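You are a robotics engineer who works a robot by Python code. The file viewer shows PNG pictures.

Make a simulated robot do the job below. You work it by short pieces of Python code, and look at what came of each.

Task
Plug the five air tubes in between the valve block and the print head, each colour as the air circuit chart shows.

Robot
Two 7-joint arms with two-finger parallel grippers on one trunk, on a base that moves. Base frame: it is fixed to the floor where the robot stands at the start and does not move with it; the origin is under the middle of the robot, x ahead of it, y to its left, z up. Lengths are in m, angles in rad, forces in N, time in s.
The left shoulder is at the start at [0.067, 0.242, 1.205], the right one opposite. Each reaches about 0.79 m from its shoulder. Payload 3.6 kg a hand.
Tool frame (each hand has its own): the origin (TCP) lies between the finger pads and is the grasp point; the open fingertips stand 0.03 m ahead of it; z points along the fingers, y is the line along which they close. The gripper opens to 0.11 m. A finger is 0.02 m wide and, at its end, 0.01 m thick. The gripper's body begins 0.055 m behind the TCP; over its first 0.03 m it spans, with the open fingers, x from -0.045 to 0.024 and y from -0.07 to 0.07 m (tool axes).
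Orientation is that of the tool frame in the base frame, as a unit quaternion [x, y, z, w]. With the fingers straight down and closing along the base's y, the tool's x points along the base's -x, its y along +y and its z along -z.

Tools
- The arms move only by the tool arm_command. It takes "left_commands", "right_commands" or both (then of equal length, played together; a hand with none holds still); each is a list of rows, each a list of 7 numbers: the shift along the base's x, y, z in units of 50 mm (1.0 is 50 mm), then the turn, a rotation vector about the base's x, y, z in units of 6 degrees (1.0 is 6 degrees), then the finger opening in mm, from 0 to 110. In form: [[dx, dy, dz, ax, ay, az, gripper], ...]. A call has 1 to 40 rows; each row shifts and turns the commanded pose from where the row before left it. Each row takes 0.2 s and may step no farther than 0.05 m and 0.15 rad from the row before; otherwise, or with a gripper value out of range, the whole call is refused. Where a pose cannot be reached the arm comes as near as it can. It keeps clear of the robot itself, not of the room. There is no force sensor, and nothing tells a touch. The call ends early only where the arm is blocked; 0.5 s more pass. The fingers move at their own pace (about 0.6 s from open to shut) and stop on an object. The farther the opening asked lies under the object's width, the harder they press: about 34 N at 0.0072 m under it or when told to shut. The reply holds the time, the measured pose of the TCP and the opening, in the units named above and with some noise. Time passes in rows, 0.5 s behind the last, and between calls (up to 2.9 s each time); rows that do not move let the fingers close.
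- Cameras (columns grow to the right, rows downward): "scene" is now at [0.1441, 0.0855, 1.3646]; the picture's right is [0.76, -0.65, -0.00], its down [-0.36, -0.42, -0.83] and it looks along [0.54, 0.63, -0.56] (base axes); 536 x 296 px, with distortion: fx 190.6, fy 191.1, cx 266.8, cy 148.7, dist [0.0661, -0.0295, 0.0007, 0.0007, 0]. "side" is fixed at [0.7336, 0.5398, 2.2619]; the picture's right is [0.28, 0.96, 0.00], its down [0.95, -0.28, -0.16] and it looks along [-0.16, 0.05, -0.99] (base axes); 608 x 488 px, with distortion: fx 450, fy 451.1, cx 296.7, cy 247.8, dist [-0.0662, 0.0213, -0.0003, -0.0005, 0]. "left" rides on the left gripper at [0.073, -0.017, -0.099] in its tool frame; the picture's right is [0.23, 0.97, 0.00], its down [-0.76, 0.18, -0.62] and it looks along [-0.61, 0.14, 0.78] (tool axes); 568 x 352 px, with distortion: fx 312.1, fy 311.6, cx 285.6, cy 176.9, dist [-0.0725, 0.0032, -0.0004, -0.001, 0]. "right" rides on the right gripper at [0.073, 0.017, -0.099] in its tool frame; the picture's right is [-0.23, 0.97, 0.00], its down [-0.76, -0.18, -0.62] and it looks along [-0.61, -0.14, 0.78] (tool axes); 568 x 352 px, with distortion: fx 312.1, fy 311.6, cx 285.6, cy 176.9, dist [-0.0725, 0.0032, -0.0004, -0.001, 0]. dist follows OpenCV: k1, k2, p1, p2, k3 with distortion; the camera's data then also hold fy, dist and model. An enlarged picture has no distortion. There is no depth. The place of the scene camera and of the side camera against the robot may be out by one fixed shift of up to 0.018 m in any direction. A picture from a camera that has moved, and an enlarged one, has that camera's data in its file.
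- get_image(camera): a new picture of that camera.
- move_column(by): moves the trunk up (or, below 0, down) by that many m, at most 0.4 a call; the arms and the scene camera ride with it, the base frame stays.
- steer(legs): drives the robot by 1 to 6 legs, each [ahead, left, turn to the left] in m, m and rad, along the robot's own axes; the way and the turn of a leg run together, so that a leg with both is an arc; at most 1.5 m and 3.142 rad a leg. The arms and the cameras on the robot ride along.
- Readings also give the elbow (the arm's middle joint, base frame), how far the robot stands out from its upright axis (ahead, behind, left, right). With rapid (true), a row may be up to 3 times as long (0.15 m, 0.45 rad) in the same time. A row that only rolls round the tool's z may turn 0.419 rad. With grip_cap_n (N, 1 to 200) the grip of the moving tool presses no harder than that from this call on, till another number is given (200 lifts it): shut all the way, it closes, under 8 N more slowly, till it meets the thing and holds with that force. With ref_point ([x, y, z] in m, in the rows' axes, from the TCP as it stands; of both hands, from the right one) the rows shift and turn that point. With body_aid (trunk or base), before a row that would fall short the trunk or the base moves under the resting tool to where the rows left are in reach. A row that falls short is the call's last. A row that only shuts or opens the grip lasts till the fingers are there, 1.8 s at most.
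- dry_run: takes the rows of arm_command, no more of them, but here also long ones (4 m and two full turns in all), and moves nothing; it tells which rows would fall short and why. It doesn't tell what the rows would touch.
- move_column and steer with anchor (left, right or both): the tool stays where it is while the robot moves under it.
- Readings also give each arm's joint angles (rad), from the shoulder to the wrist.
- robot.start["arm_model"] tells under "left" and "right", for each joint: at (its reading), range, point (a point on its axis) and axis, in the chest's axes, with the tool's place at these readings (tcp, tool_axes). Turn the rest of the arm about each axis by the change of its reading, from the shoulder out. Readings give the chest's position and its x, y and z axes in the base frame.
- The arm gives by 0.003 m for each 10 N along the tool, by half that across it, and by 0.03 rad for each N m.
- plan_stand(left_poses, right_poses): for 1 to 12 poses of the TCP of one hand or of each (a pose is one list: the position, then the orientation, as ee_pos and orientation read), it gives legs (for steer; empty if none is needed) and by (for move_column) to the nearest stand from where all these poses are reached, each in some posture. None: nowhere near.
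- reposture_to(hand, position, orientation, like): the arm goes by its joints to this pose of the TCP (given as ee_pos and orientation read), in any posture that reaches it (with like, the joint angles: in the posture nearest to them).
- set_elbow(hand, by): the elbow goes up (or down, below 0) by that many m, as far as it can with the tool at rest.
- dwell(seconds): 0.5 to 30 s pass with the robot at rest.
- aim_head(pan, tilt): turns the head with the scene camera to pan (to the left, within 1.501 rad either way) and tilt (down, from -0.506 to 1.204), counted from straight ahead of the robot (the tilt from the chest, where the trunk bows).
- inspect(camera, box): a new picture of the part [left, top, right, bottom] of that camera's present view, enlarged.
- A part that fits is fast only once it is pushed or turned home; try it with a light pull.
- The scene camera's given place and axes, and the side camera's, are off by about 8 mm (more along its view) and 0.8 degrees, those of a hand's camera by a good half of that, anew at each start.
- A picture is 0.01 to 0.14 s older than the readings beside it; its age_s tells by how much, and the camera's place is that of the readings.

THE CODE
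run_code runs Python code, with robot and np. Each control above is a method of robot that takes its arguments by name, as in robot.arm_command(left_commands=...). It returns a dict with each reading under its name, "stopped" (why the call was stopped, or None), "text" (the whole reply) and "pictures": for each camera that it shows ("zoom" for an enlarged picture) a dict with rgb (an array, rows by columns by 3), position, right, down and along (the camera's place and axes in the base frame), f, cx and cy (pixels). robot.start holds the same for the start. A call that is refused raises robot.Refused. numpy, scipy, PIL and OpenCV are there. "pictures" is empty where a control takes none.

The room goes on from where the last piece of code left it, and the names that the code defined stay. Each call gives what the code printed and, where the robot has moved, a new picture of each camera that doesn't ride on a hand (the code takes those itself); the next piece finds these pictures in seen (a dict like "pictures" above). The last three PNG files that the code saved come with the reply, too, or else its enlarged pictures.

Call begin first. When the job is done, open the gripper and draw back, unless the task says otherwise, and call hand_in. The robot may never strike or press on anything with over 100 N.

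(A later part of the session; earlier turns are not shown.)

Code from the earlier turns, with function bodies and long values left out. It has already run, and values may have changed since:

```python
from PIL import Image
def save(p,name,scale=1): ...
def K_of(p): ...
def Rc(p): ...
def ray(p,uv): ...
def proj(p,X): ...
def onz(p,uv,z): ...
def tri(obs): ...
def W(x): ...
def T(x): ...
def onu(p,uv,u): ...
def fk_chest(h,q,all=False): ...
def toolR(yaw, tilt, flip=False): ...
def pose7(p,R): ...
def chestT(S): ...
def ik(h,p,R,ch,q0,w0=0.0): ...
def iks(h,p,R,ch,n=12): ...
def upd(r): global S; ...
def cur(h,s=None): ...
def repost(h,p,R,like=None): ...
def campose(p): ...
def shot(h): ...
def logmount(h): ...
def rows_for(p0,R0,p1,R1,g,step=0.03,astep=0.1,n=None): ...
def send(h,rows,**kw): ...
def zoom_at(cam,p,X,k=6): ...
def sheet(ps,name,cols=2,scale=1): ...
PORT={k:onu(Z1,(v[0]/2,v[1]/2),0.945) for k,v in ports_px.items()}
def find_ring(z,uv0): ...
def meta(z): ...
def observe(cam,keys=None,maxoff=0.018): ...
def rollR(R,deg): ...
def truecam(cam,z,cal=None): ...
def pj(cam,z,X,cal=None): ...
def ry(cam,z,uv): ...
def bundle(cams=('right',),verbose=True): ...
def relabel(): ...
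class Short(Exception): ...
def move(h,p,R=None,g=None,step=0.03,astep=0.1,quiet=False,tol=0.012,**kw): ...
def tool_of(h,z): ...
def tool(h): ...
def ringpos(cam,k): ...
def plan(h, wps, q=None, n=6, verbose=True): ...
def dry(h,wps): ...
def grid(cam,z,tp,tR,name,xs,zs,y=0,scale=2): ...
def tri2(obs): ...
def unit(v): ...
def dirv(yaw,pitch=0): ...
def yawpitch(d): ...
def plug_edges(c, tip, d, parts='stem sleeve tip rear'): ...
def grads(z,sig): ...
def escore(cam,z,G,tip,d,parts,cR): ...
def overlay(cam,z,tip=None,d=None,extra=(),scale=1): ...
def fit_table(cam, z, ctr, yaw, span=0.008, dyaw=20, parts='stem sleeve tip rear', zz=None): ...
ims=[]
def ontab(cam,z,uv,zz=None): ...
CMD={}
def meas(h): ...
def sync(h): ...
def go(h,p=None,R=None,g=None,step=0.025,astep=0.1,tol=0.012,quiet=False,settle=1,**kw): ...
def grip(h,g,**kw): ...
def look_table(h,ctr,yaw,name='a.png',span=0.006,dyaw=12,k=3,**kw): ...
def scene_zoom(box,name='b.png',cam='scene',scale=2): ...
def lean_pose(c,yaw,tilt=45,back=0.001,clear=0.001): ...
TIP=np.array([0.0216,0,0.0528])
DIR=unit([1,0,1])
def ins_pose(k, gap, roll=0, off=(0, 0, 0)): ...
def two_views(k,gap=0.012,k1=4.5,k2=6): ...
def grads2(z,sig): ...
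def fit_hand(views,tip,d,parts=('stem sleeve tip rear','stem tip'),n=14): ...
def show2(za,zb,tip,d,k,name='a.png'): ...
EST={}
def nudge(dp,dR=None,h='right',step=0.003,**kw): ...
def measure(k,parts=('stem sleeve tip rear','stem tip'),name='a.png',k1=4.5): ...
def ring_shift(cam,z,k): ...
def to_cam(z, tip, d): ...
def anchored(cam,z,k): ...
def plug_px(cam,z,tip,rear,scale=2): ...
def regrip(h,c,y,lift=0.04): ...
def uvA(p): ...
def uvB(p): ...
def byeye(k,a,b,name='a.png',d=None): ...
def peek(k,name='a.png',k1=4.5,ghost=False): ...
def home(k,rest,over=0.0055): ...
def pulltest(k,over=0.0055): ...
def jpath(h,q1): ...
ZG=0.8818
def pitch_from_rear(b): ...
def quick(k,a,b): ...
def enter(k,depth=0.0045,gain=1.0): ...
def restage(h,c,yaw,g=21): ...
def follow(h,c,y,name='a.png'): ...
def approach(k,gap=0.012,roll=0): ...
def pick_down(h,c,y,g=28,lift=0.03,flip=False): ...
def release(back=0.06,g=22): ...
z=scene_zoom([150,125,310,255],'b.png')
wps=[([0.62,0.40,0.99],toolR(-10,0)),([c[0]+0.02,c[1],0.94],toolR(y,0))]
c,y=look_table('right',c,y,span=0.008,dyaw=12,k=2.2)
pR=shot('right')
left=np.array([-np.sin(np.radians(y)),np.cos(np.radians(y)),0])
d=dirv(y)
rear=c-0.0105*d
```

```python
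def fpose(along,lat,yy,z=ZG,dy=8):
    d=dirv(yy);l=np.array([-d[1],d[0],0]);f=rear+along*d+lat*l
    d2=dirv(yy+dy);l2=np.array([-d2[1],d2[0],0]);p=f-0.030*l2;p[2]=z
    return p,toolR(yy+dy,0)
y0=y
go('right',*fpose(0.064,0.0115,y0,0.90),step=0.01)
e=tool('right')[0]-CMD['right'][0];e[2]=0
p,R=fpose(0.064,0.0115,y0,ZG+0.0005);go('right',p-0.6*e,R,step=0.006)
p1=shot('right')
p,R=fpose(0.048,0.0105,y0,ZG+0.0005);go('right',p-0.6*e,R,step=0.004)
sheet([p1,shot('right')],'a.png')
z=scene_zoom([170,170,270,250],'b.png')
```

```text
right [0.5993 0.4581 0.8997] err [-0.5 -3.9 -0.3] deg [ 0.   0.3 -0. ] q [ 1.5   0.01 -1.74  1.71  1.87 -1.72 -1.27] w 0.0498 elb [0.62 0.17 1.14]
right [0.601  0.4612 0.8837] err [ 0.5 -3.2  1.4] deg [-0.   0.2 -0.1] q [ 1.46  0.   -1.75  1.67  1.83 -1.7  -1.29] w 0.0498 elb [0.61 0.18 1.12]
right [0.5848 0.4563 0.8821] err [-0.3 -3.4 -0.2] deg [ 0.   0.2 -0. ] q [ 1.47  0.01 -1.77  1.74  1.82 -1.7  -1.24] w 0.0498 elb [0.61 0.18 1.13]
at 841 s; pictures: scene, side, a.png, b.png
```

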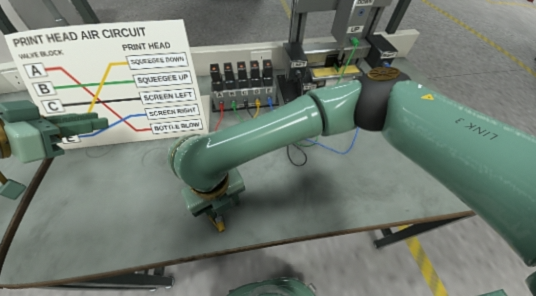

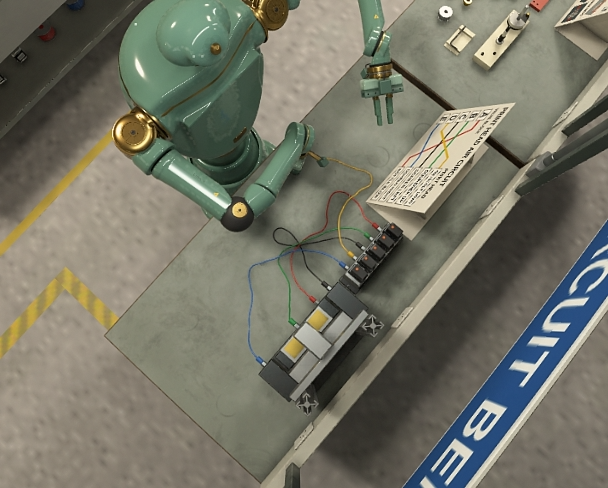

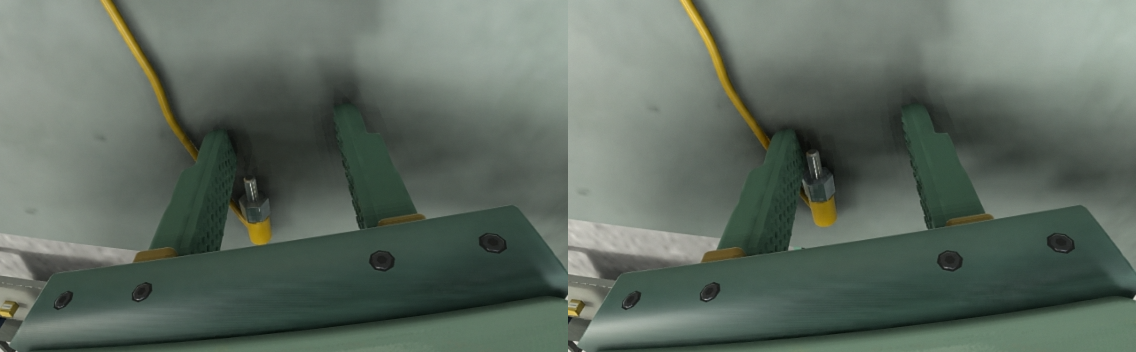

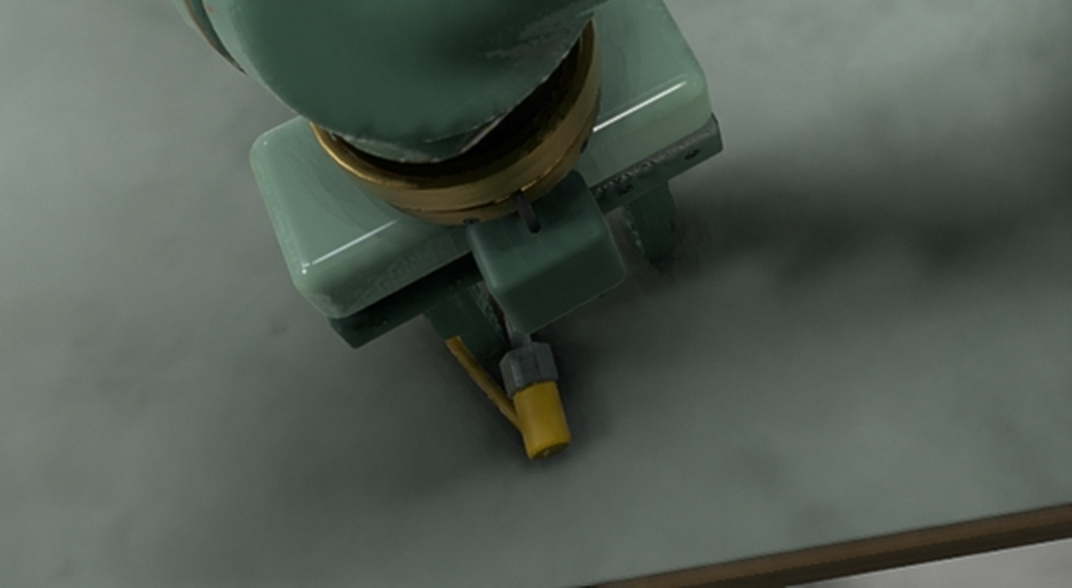

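```python
for yy in np.arange(y0-10,-35,-10):
    p,R=fpose(0.046,0.009,yy,ZG+0.0005,dy=4);go('right',p-0.6*e,R,step=0.005,astep=0.1,quiet=True,settle=0)
print(yy);save(shot('right'),'a.png')
```

```text
-26.321144767682622
at 844 s; pictures: scene, side, a.png
```

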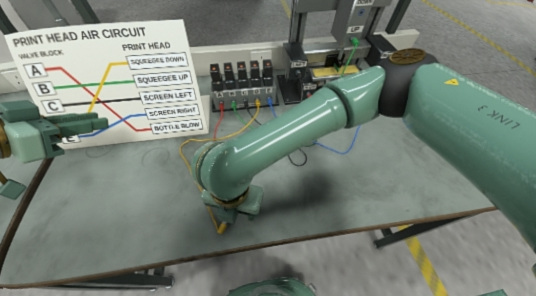

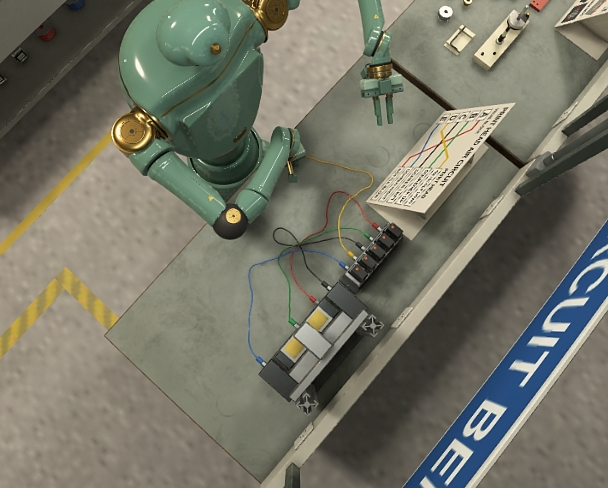

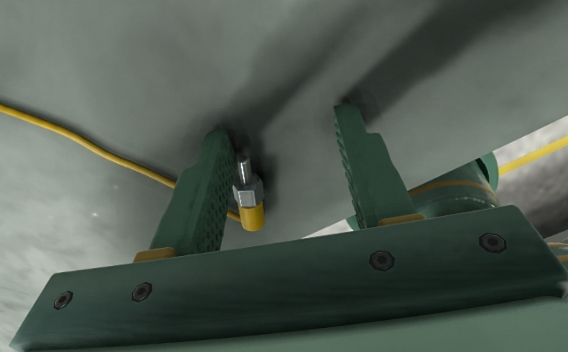

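```python
pR=shot('right');a=ontab('right',pR,np.array((244,160)));b=ontab('right',pR,np.array((254,224)));print(a,b,rear,yawpitch(unit(a-b))[0],np.linalg.norm(a-b))
rear=a-0.048*unit(a-b)
for yy in (-36,-46,-56,-66,-76):
    p,R=fpose(0.044,0.009,yy,ZG+0.0005,dy=4);go('right',p-0.6*e,R,step=0.005,astep=0.1,quiet=True,settle=0)
save(shot('right'),'a.png')
```

```text
[0.5647 0.4455 0.8562] [0.526  0.4701 0.8562] [0.5293 0.4635 0.8562] -32.51655860915276 0.045926532122402296
at 849 s; pictures: scene, side, a.png
```

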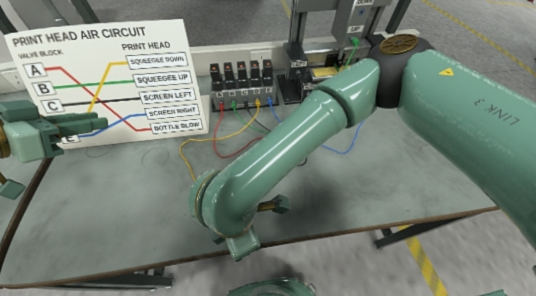

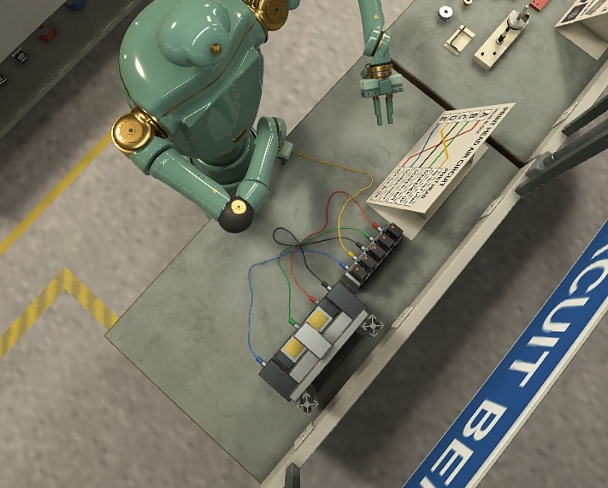

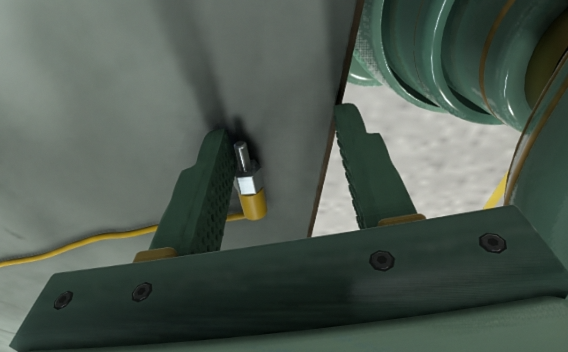

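```python
pR=shot('right');a=ontab('right',pR,np.array((240,146)));b=ontab('right',pR,np.array((255,214)));dd=unit(a-b)
c=(a+b)/2-0.0135*dd;y=yawpitch(dd)[0];print(c,y)
l=np.array([-dd[1],dd[0],0])
go('right',CMD['right'][0]+0.006*l,step=0.004,quiet=True)
go('right',CMD['right'][0]+[0,0,0.025],step=0.01,quiet=True)
go('right',[c[0],c[1],0.915],toolR(y,0),g=28,step=0.01)
upd(robot.dwell(seconds=0.5))
c,y=look_table('right',c,y,span=0.006,dyaw=12)
```

```text
[0.5278 0.4634 0.8562] -79.29528647351508
right [0.526  0.4603 0.9159] err [-1.8 -3.1  0.9] deg [-0.3 -0.   0.3] q [ 1.68 -0.08 -1.87  1.93  1.9  -1.55  0.71] w 0.028 elb [0.62 0.2  1.19]
plug [0.5286 0.4612 0.8562] -78.6 score 0.478
at 852 s; pictures: scene, side, a.png
```

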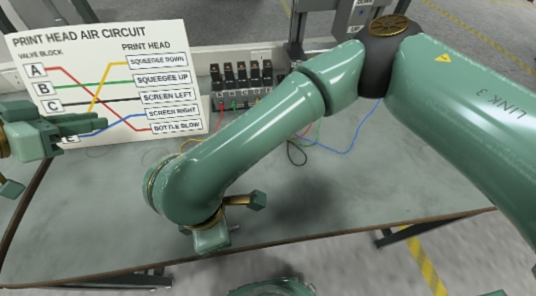

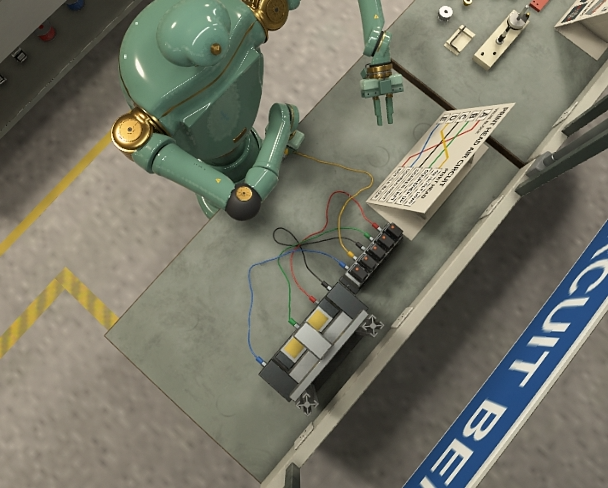

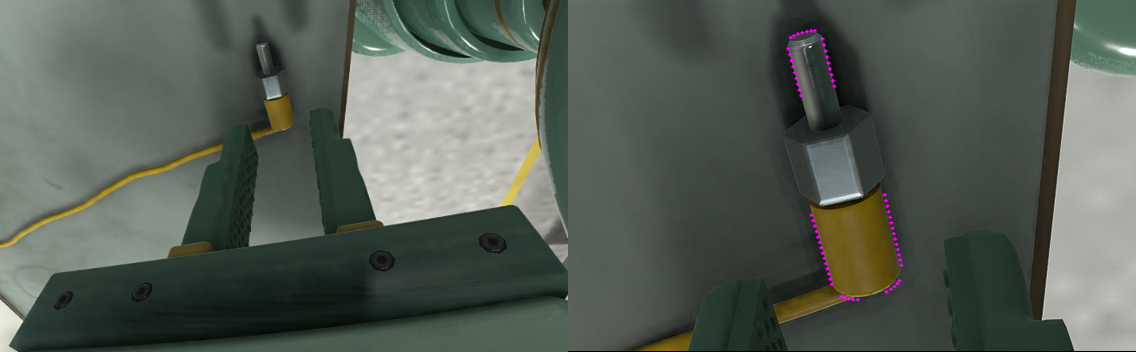

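```python
pick_down('right',c+0.0012*dirv(y),y,g=26,lift=0.03)
save(shot('right'),'a.png')
dry('right',[([0.58,0.36,0.92],toolR(-70,0)),([0.63,0.24,0.92],toolR(-60,0)),([0.63,0.20,0.90],toolR(-45,0)),lean_pose([0.63,0.20],-45)])
```

```text
right [0.5289 0.4597 0.8813] err [-1.1 -4.1 -0.1] deg [-0.3 -0.1  0.2] q [ 1.6  -0.08 -1.93  1.88  1.81 -1.52  0.67] w 0.0258 elb [0.61 0.2  1.16]
right grip 0.0143
right [0.5278 0.4606 0.9123] err [-2.2 -3.2  0.9] deg [-0.3 -0.   0.1] q [ 1.68 -0.08 -1.88  1.92  1.9  -1.54  0.7 ] w 0.0143 elb [0.62 0.2  1.19]
every row is in reach
at 856 s; pictures: scene, side, a.png
```

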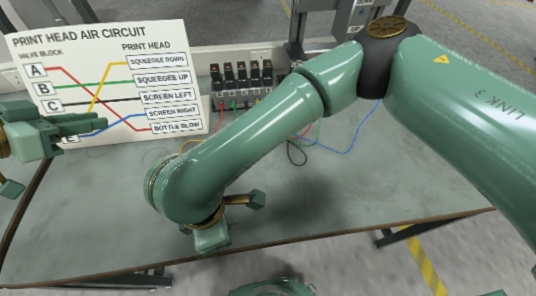

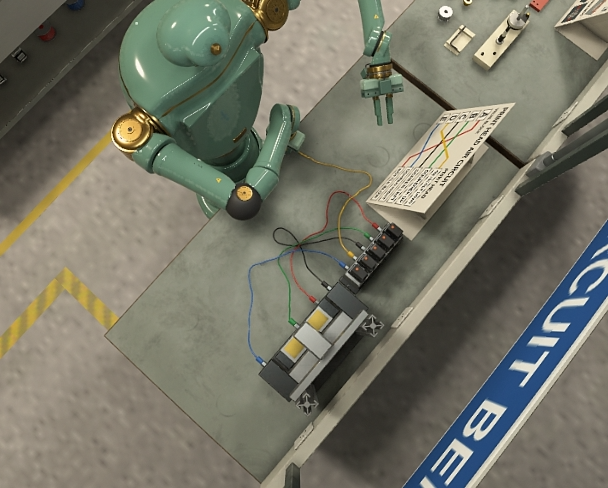

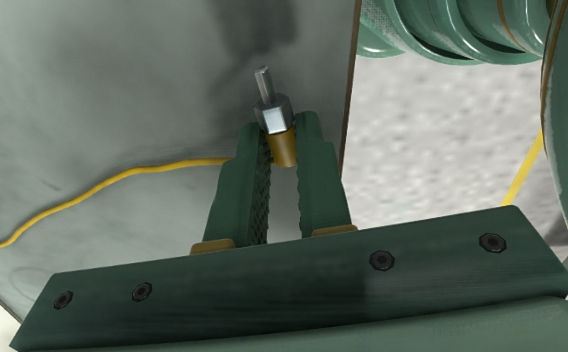

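```python
wps=[([0.555,0.36,0.905],toolR(-78,0)),([0.58,0.25,0.905],toolR(-65,0)),([0.625,0.19,0.90],toolR(-45,0))]
plan('right',wps+[lean_pose([0.625,0.19],-45),lean_pose([0.625,0.19],-60)])
for w in wps: go('right',*w,step=0.012,quiet=w is not wps[-1])
save(shot('right'),'a.png')
```

```text
[0.555 0.36  0.905] q [ 1.52  0.31 -1.79  2.14  1.81 -1.73  0.61] margin 0.38 err 0.0 elb [0.61 0.08 1.14] wr [0.56 0.36 1.1 ]
[0.58  0.25  0.905] q [ 1.44  0.72 -1.69  2.27  1.78 -1.78  0.12] margin 0.25 err 0.0 elb [ 0.55 -0.04  1.13] wr [0.58 0.25 1.1 ]
[0.625 0.19  0.9  ] q [ 1.34  0.89 -1.54  2.15  1.79 -1.79 -0.53] margin 0.26 err 0.0 elb [ 0.51 -0.08  1.12] wr [0.63 0.19 1.09]
[0.6143 0.2007 0.8788] q [ 1.59  0.37 -2.21  2.23  1.67 -2.38  0.57] margin 0.24 err 0.0 elb [0.6  0.06 1.15] wr [0.52 0.3  1.01]
[0.6174 0.2031 0.8788] q [ 1.71  0.23 -2.28  2.1   1.86 -2.19  0.67] margin 0.29 err 0.0 elb [0.62 0.1  1.18] wr [0.55 0.32 1.01]
right [0.6246 0.1856 0.9007] err [-0.4 -4.4  0.7] deg [ 0.1 -0.  -0.2] q [ 1.66  0.87 -1.92  2.16  1.77 -1.51 -0.58] w 0.0143 elb [ 0.53 -0.07  1.19]
at 862 s; pictures: scene, side, a.png
```

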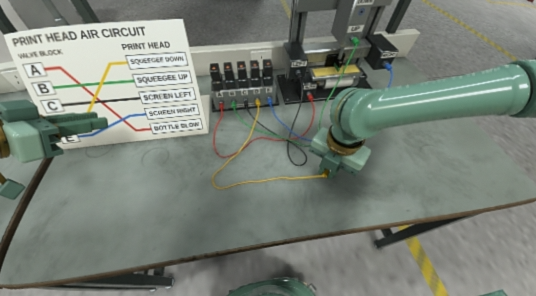

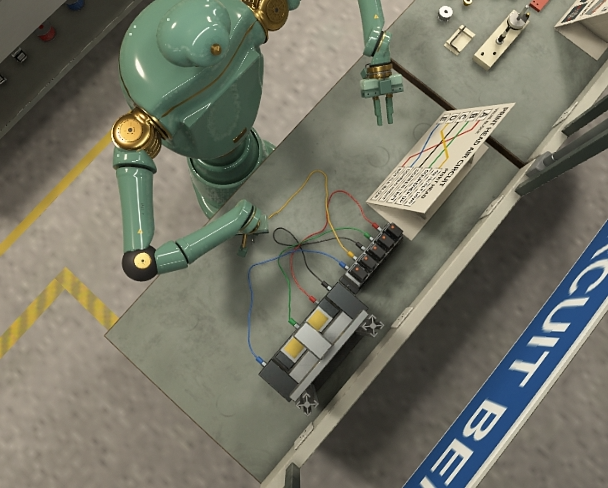

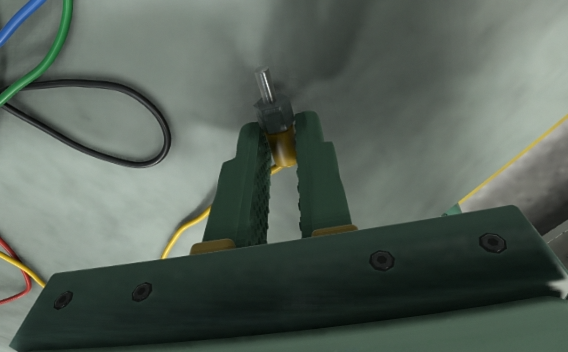

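```python
c,y=restage('right',[0.625,0.19],-52,g=23)
```

```text
right [0.6232 0.1869 0.8817] err [-1.8 -3.1 -0.1] deg [0.  0.1 0.5] q [ 1.62  0.85 -1.94  2.14  1.71 -1.48 -0.48] w 0.0143 elb [ 0.53 -0.07  1.17]
right grip 0.0233
right [0.6146 0.1988 0.8823] err [-1.1 -3.1  1.6] deg [-0.  -0.1  0.1] q [ 1.75  0.23 -2.34  2.19  1.74 -2.14  0.62] w 0.0233 elb [0.62 0.09 1.2 ]
plug [0.6238 0.189  0.8562] -48.5 score 0.387
at 868 s; pictures: scene, side, a.png
```

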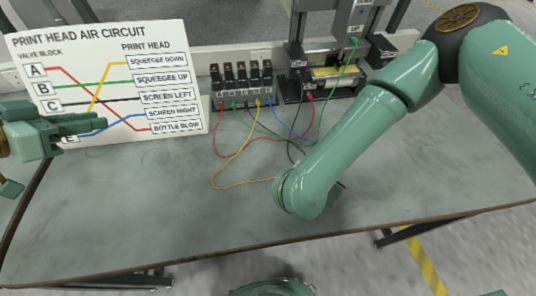

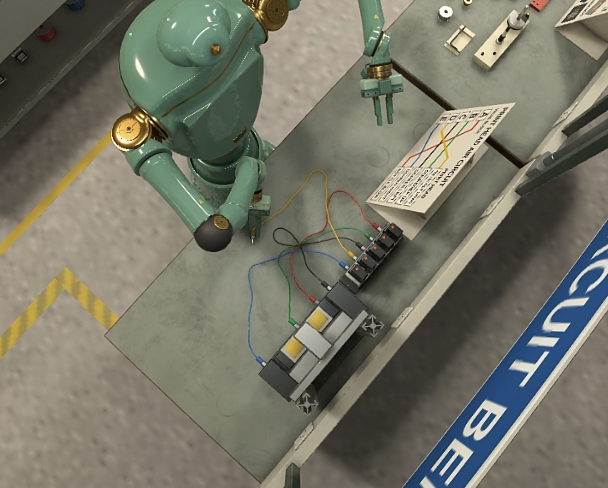

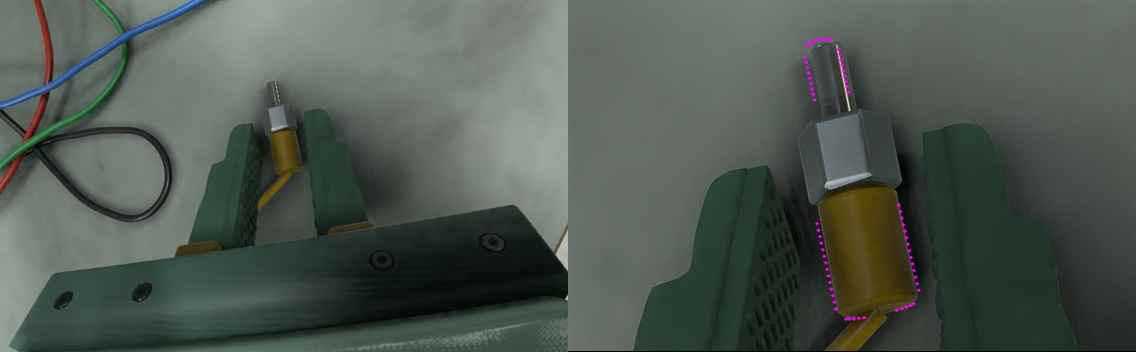

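```python
regrip('right',c,y-1,lift=0.05)
wps=[([0.68,0.20,1.03],toolR(-30,45)),([0.76,0.12,1.14],toolR(-10,45)),ins_pose('DOWN',0.07,0),ins_pose('DOWN',0.04,0),ins_pose('DOWN',-0.02,0)]
plan('right',wps);dry('right',wps)
p=shot('right');tp,tR=tool('right')
z=zoom_at('right',p,tp+tR@TIP-0.022*(tR@DIR),k=3)
sheet([p,overlay('right',z,tp+tR@TIP,tR@DIR)],'a.png')
```

```text
right [0.6135 0.1994 0.8788] err [-1.5 -3.6  1.1] deg [-0.1 -0.1  0.2] q [ 1.74  0.24 -2.35  2.2   1.7  -2.14  0.6 ] w 0.0233 elb [0.62 0.1  1.19]
right grip 0.012
right [0.6128 0.1979 0.928 ] err [-2.1 -5.1  0.3] deg [-0.  -0.1  0.3] q [ 1.88  0.26 -2.3   2.31  1.82 -2.15  0.59] w 0.012 elb [0.62 0.09 1.24]
[0.68 0.2  1.03] q [ 2.    0.58 -2.01  2.36  1.7  -2.15 -0.08] margin 0.15 err 0.0 elb [ 0.58 -0.    1.27] wr [0.56 0.27 1.16]
[0.76 0.12 1.14] q [ 1.79  1.04 -1.4   2.2   1.58 -1.86 -1.26] margin 0.15 err 0.0 elb [ 0.49 -0.11  1.22] wr [0.63 0.14 1.27]
[0.802  0.0586 1.1476] q [ 1.57  1.14 -1.14  1.98  1.55 -1.58 -1.86] margin 0.35 err 0.0 elb [ 0.46 -0.13  1.19] wr [0.67 0.06 1.28]
[0.832  0.0586 1.1476] q [ 1.53  1.06 -1.09  1.86  1.52 -1.59 -1.92] margin 0.55 err 0.0 elb [ 0.48 -0.11  1.18] wr [0.7  0.06 1.28]
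[0.892  0.0586 1.1476] q [ 1.54  0.89 -1.07  1.58  1.46 -1.55 -2.07] margin 0.7 err 0.0 elb [ 0.52 -0.08  1.18] wr [0.76 0.06 1.28]
every row is in reach
at 871 s; pictures: scene, side, a.png
```

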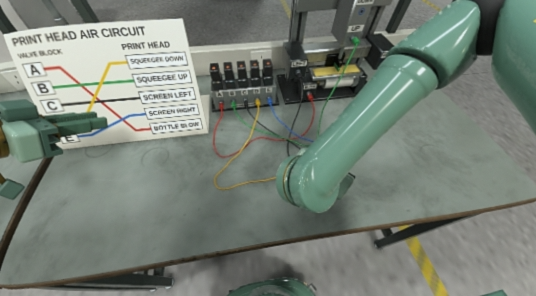

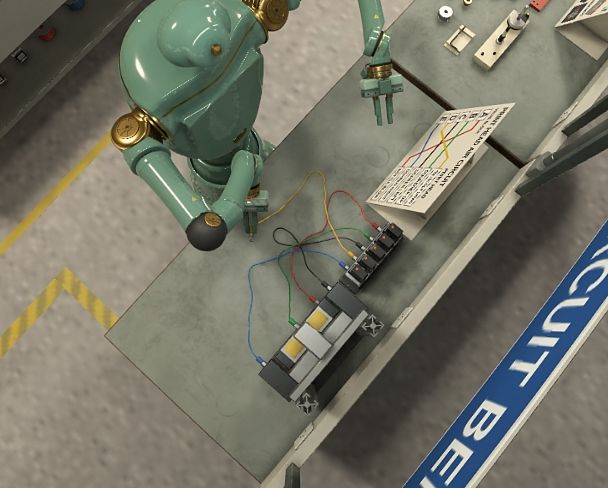

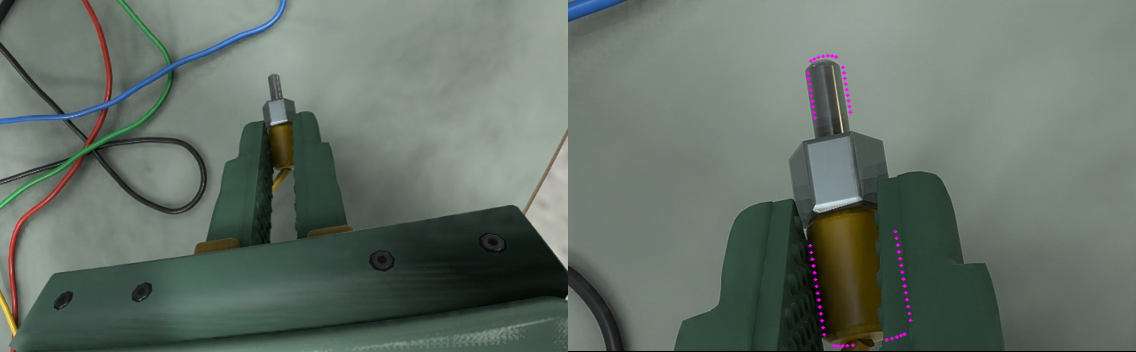

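```python
go('right',[0.70,0.20,1.01],toolR(-30,45),step=0.015,quiet=True)
go('right',[0.77,0.12,1.13],toolR(-10,45),step=0.015,quiet=True)
go('right',*ins_pose('DOWN',0.07,0),step=0.012)
upd(robot.aim_head(pan=-0.3,tilt=0.5))
sync('left')
viaU=([0.76,0.54,1.15],toolR(-55,64,True));obsU=([0.79,0.36,1.16],toolR(-66,66,True))
dry('left',[viaU,obsU])
sheet([shot('right'),shot('left')['rgb'][::-1,::-1]],'a.png')
```

```text
right [0.8005 0.0555 1.1485] err [-1.5 -3.1  0.9] deg [-0.  -0.1  0.2] q [ 2.02  1.19 -1.68  1.99  1.55 -1.36 -1.86] w 0.012 elb [ 0.45 -0.13  1.24]
every row is in reach
at 880 s; pictures: scene, side, a.png
```

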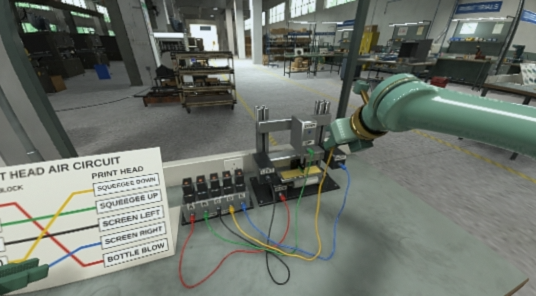

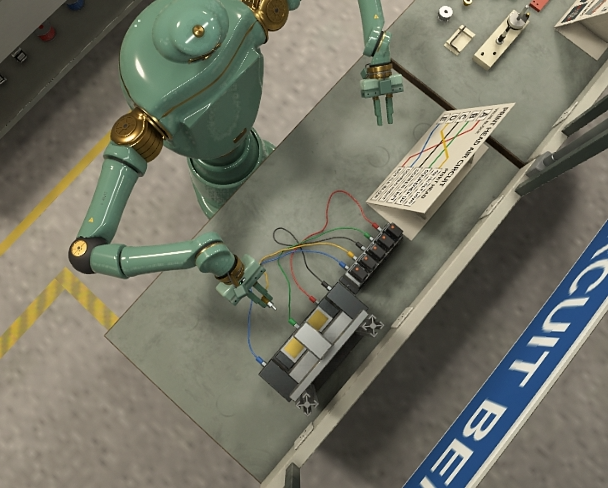

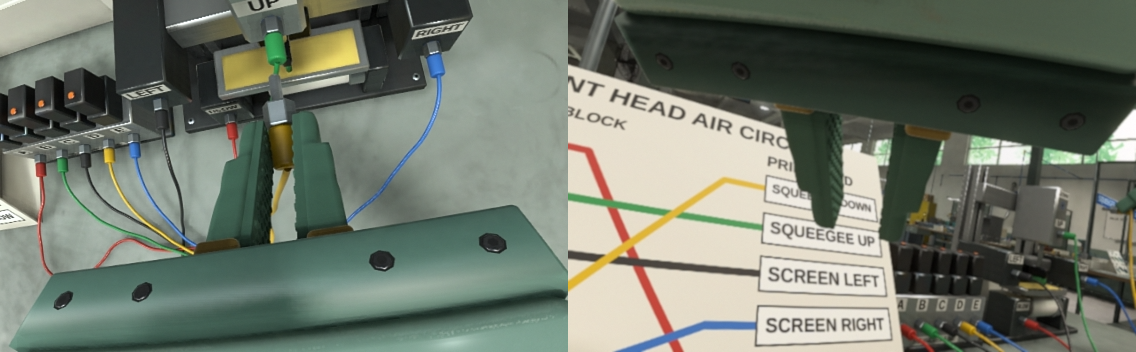

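```python
go('left',*viaU,quiet=True);go('left',*obsU,step=0.02)
k='DOWN';go('right',*ins_pose(k,0.035,0),step=0.01,quiet=True);sync('right');approach(k,0.009,0)
```

```text
left [0.7906 0.3627 1.1597] err [ 0.6  2.7 -0.3] deg [0.4 0.  0.1] q [ 1.33  0.46 -0.96  1.78  1.58 -1.06  0.3 ] w 0.0203 elb [0.59 0.75 1.11]
right [0.8625 0.0585 1.1493] err [-0.5 -0.1  1.7] deg [-0.  -0.1  0.1] q [ 1.96  1.03 -1.66  1.73  1.54 -1.28 -1.98] w 0.012 elb [ 0.49 -0.1   1.25]
nominal [-9.2 -0.5  2.1]
at 889 s; pictures: scene, side, a.png, b.png
```

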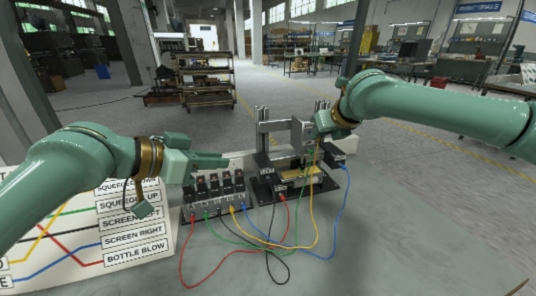

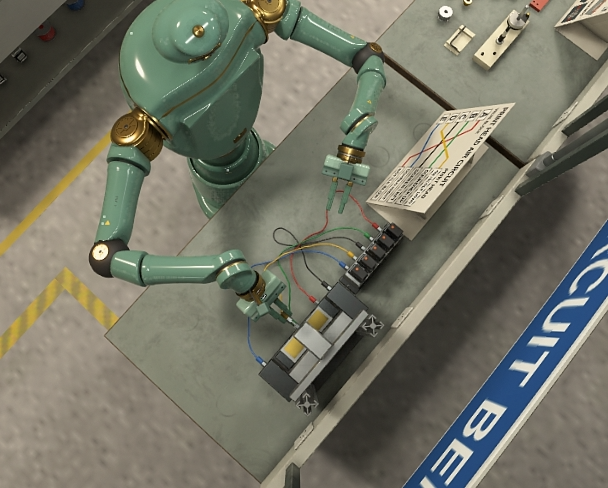

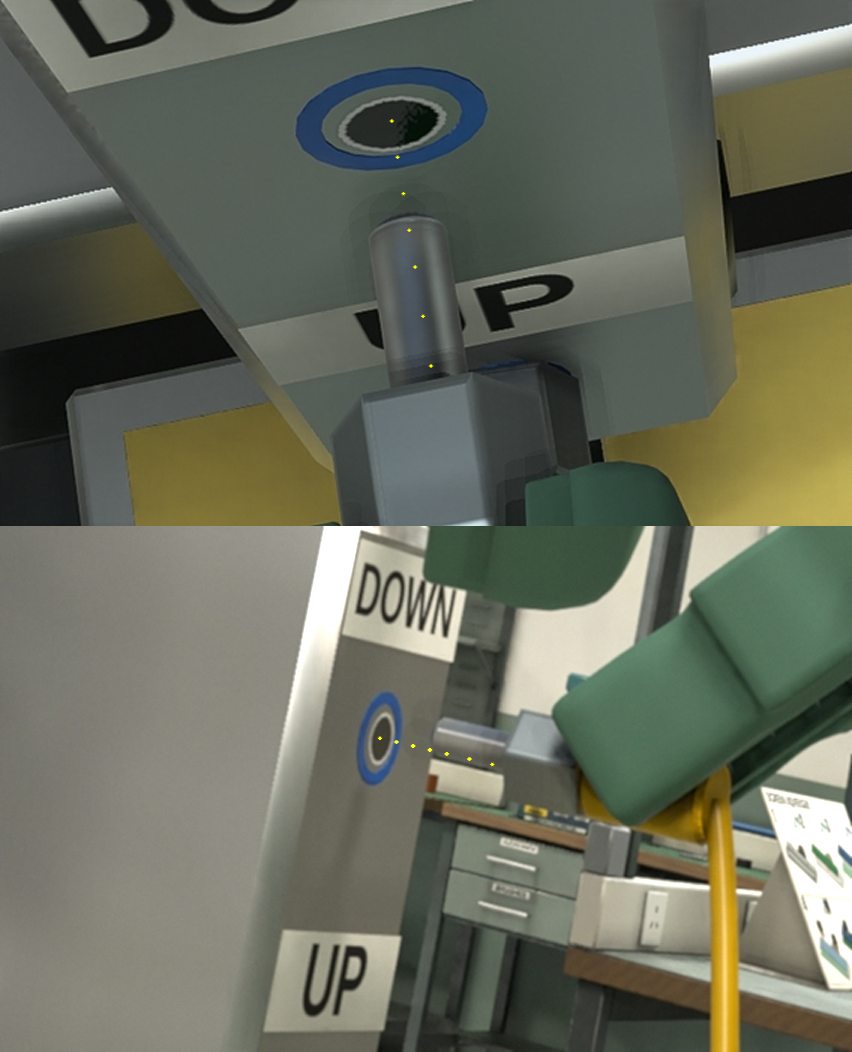

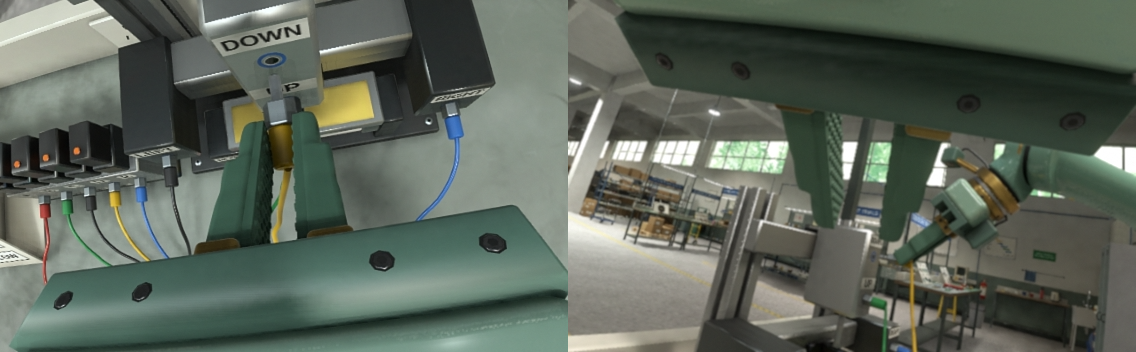

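```python
quick(k,(408,226),(438,738))
nudge(PORT[k]-[0.0028,0,0]-EST['tip'],step=0.002);peek(k)
```

```text
tip-port mm [-9.84 -0.3   2.09] [0.13 0.13]
right [0.8698 0.0578 1.1471] err [-0.2 -1.1  1.5] deg [-0.  -0.1  0.1] q [ 1.96  1.01 -1.66  1.7   1.54 -1.27 -2.  ] w 0.012 elb [ 0.49 -0.1   1.24]
at 890 s; pictures: scene, side, a.png
```

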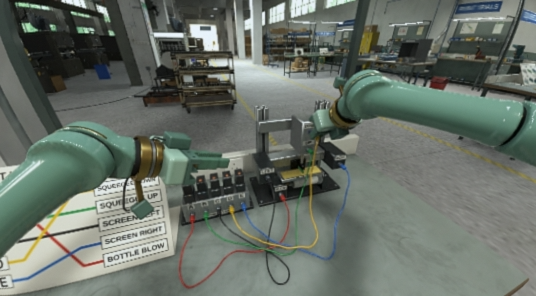

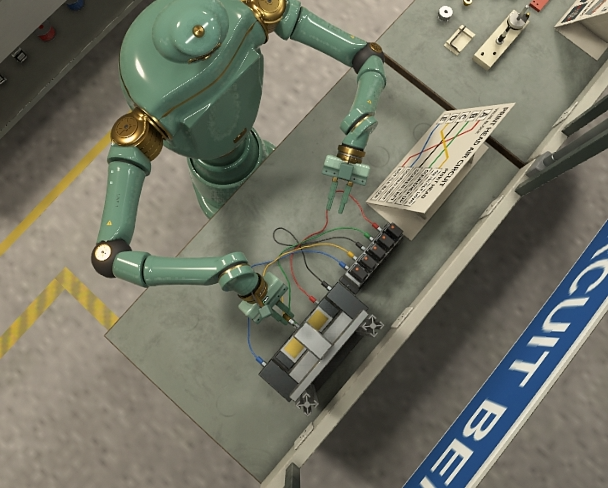

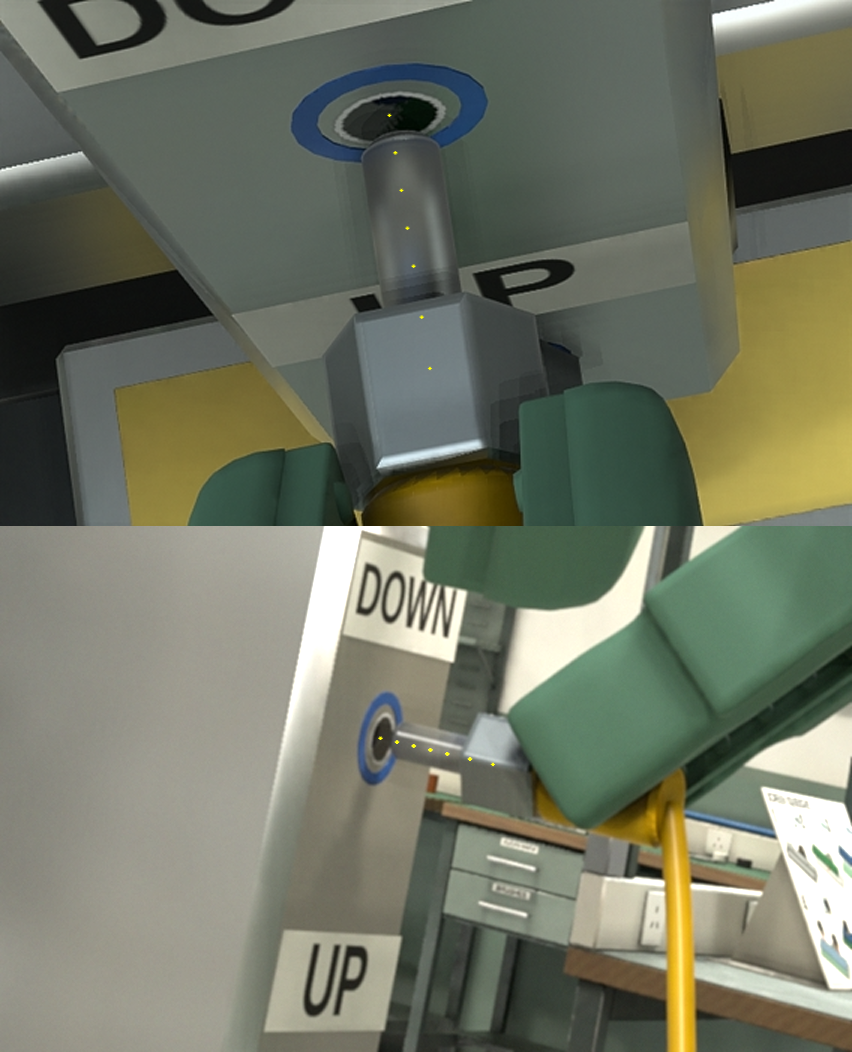

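```python
quick(k,(401,144),(397,741));enter(k,gain=0.85)
```

```text
tip-port mm [-2.65 -0.62  0.16] [0.11 0.11]
right [0.8693 0.0578 1.1467] err [-0.7 -1.6  1.3] deg [-0.1 -0.1  0.2] q [ 1.96  1.01 -1.66  1.7   1.54 -1.27 -1.99] w 0.012 elb [ 0.49 -0.1   1.24]
right [0.876  0.0587 1.1475] err [-1.2 -0.8  2.1] deg [-0.   0.1  0.2] q [ 1.96  0.99 -1.68  1.67  1.54 -1.25 -2.01] w 0.012 elb [ 0.5  -0.1   1.25]
at 892 s; pictures: scene, side, a.png
```

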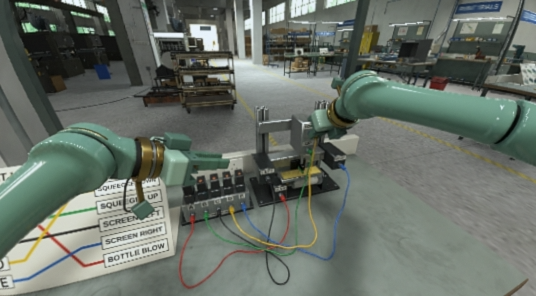

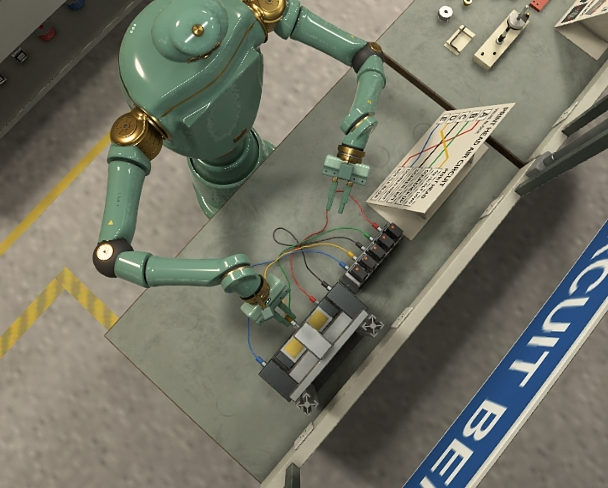

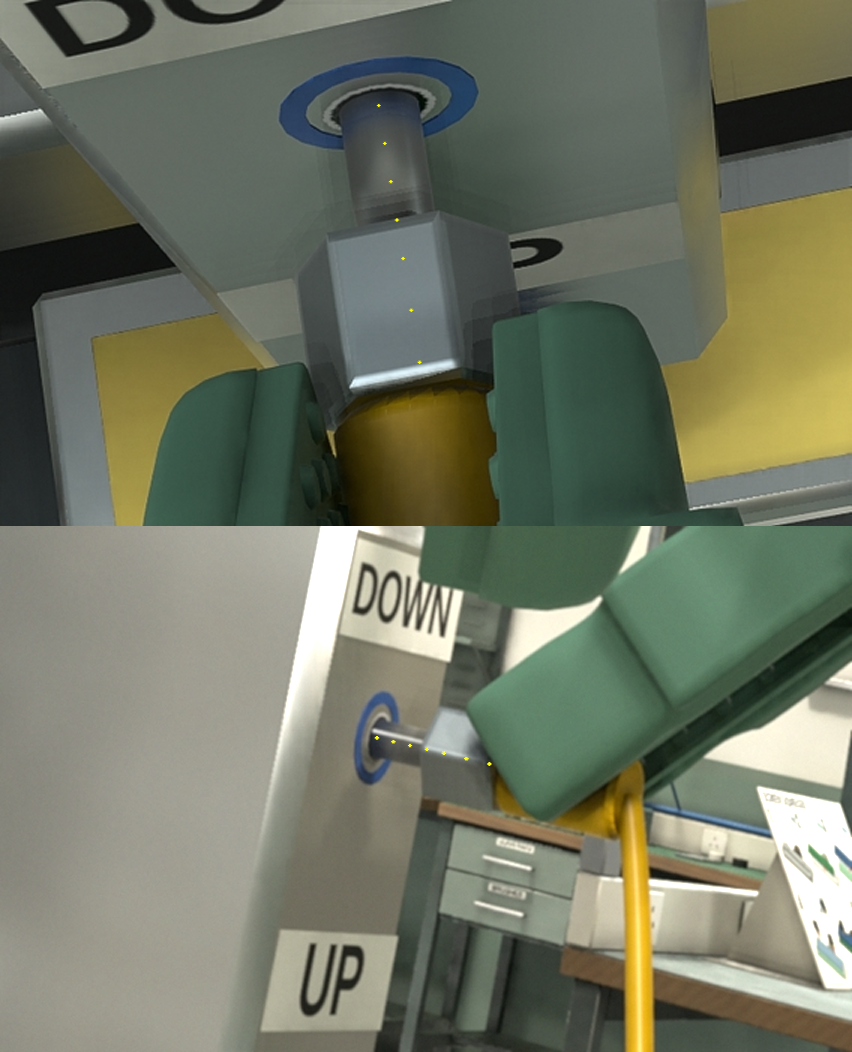

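```python
home(k,0.0098,0.0062)
```

```text
right [0.883  0.059  1.1478] err [-4.  -0.4  2.4] deg [-0.   0.5  0.1] q [ 1.95  0.96 -1.67  1.62  1.56 -1.25 -2.04] w 0.012 elb [ 0.5  -0.09  1.25]
right [0.8884 0.0588 1.1465] err [-4.8 -0.6  1.1] deg [-0.2  0.8  0.1] q [ 1.95  0.94 -1.67  1.59  1.56 -1.25 -2.05] w 0.012 elb [ 0.51 -0.09  1.25]
weak ring in right 0.09695486724376678
weak ring in left 0.0
at 896 s; pictures: scene, side, a.png
```

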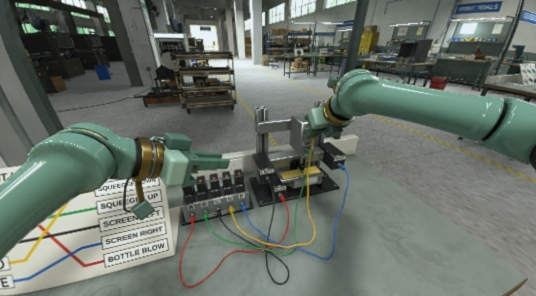

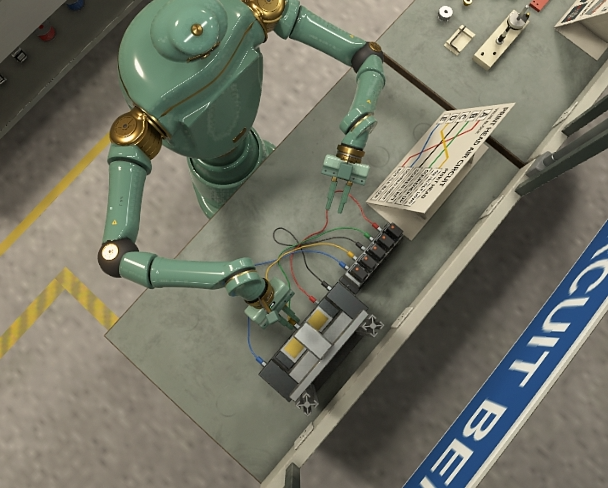

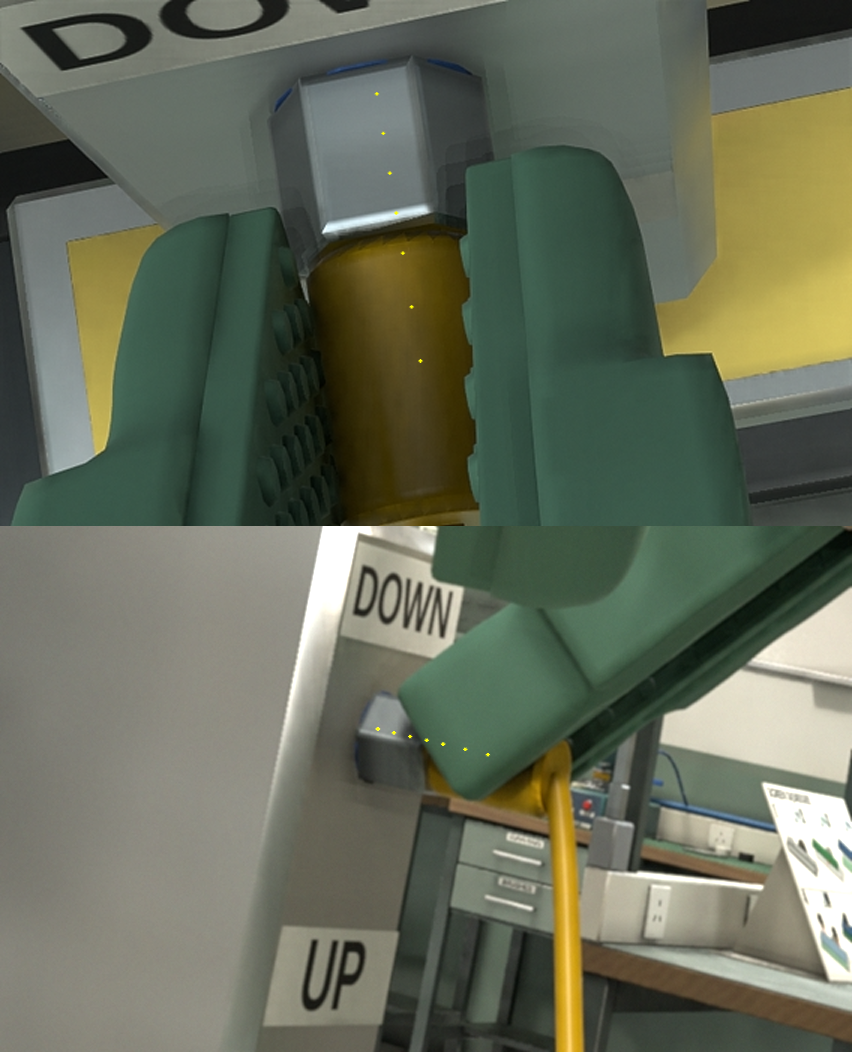

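```python
pulltest(k,0.005)
```

```text
right [0.8876 0.0591 1.147 ] err [-0.6 -0.4  1.6] deg [-0.3 -0.2 -0.2] q [ 1.95  0.96 -1.67  1.62  1.54 -1.24 -2.03] w 0.012 elb [ 0.51 -0.09  1.25]
right [0.8877 0.0592 1.1464] err [ 2.3 -0.2  1.1] deg [-0.1 -0.3 -0. ] q [ 1.95  0.96 -1.67  1.62  1.53 -1.24 -2.03] w 0.012 elb [ 0.51 -0.09  1.25]
weak ring in right 0.13171586394309998
weak ring in left 0.0
at 898 s; pictures: scene, side, b.png
```

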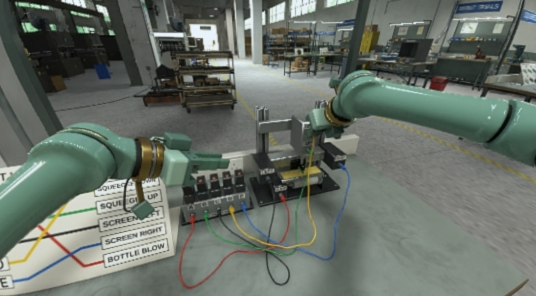

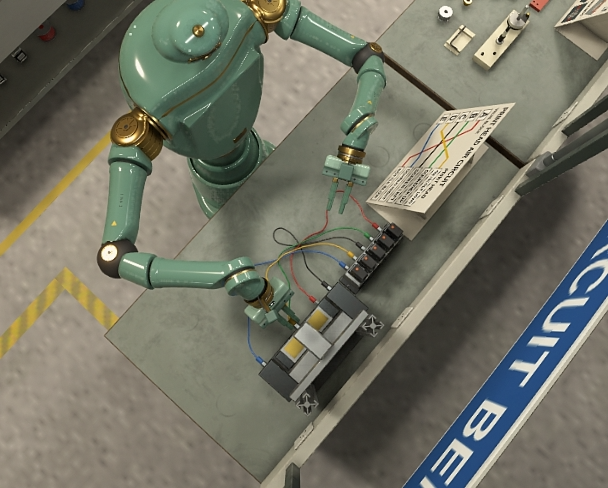

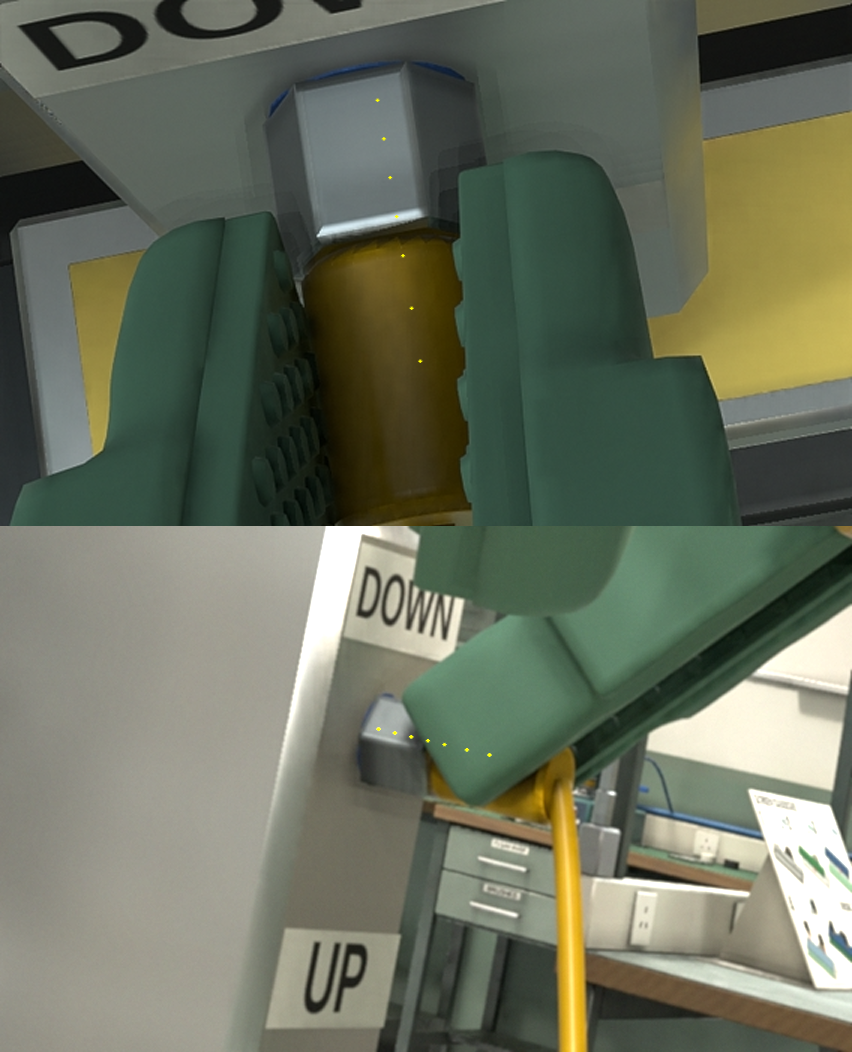

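```python
release(g=26)
go('right',[0.72,-0.06,1.18],toolR(-5,45),g=60,step=0.02)
sync('left');go('left',[0.77,0.38,1.10],toolR(-60,62,True),g=70,step=0.02)
upd(robot.dwell(seconds=3))
p=shot('left')
ims=[zoom_at('left',p,PORT[k]-[0.012,0,0],k=6)['rgb'][::-1,::-1] for k in ['DOWN','UP','LEFT','BLOW','RIGHT']]
from PIL import Image
ims=[p['rgb'][::-1,::-1]]+ims
Image.fromarray(np.vstack([np.hstack(ims[0:2]),np.hstack(ims[2:4]),np.hstack(ims[4:6])])).save('a.png')
```

```text
right grip 0.026
right [0.8428 0.0607 1.2093] err [-2.6  1.2  1.5] deg [-0.1 -0.2 -0. ] q [ 2.08  1.03 -1.62  1.74  1.69 -1.44 -1.96] w 0.026 elb [ 0.48 -0.11  1.27]
right [ 0.7195 -0.0595  1.1834] err [-0.5  0.5  3.4] deg [0.3 0.  0.1] q [ 2.08  1.56 -1.56  2.07  1.76 -1.5  -2.09] w 0.0599 elb [ 0.34 -0.16  1.22]
left [0.7677 0.3781 1.0994] err [-2.3 -1.9 -0.6] deg [-0.1 -0.2 -0.1] q [ 1.21  0.53 -1.01  1.94  1.33 -1.06  0.5 ] w 0.07 elb [0.57 0.77 1.08]
Traceback (most recent call last):
  File "code172", line 6, in <module>
    ims=[zoom_at('left',p,PORT[k]-[0.012,0,0],k=6)['rgb'][::-1,::-1] for k in ['DOWN','UP','LEFT','BLOW','RIGHT']]
         ~~~~~~~~~~~~~~~~~~~~~~~~~~~~~~~~~~~~~~~~~^^^^^^^
TypeError: 'NoneType' object is not subscriptable
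at 909 s; pictures: scene, side, 1943_zoom.png, 1944_zoom.png, 1945_zoom.png
```

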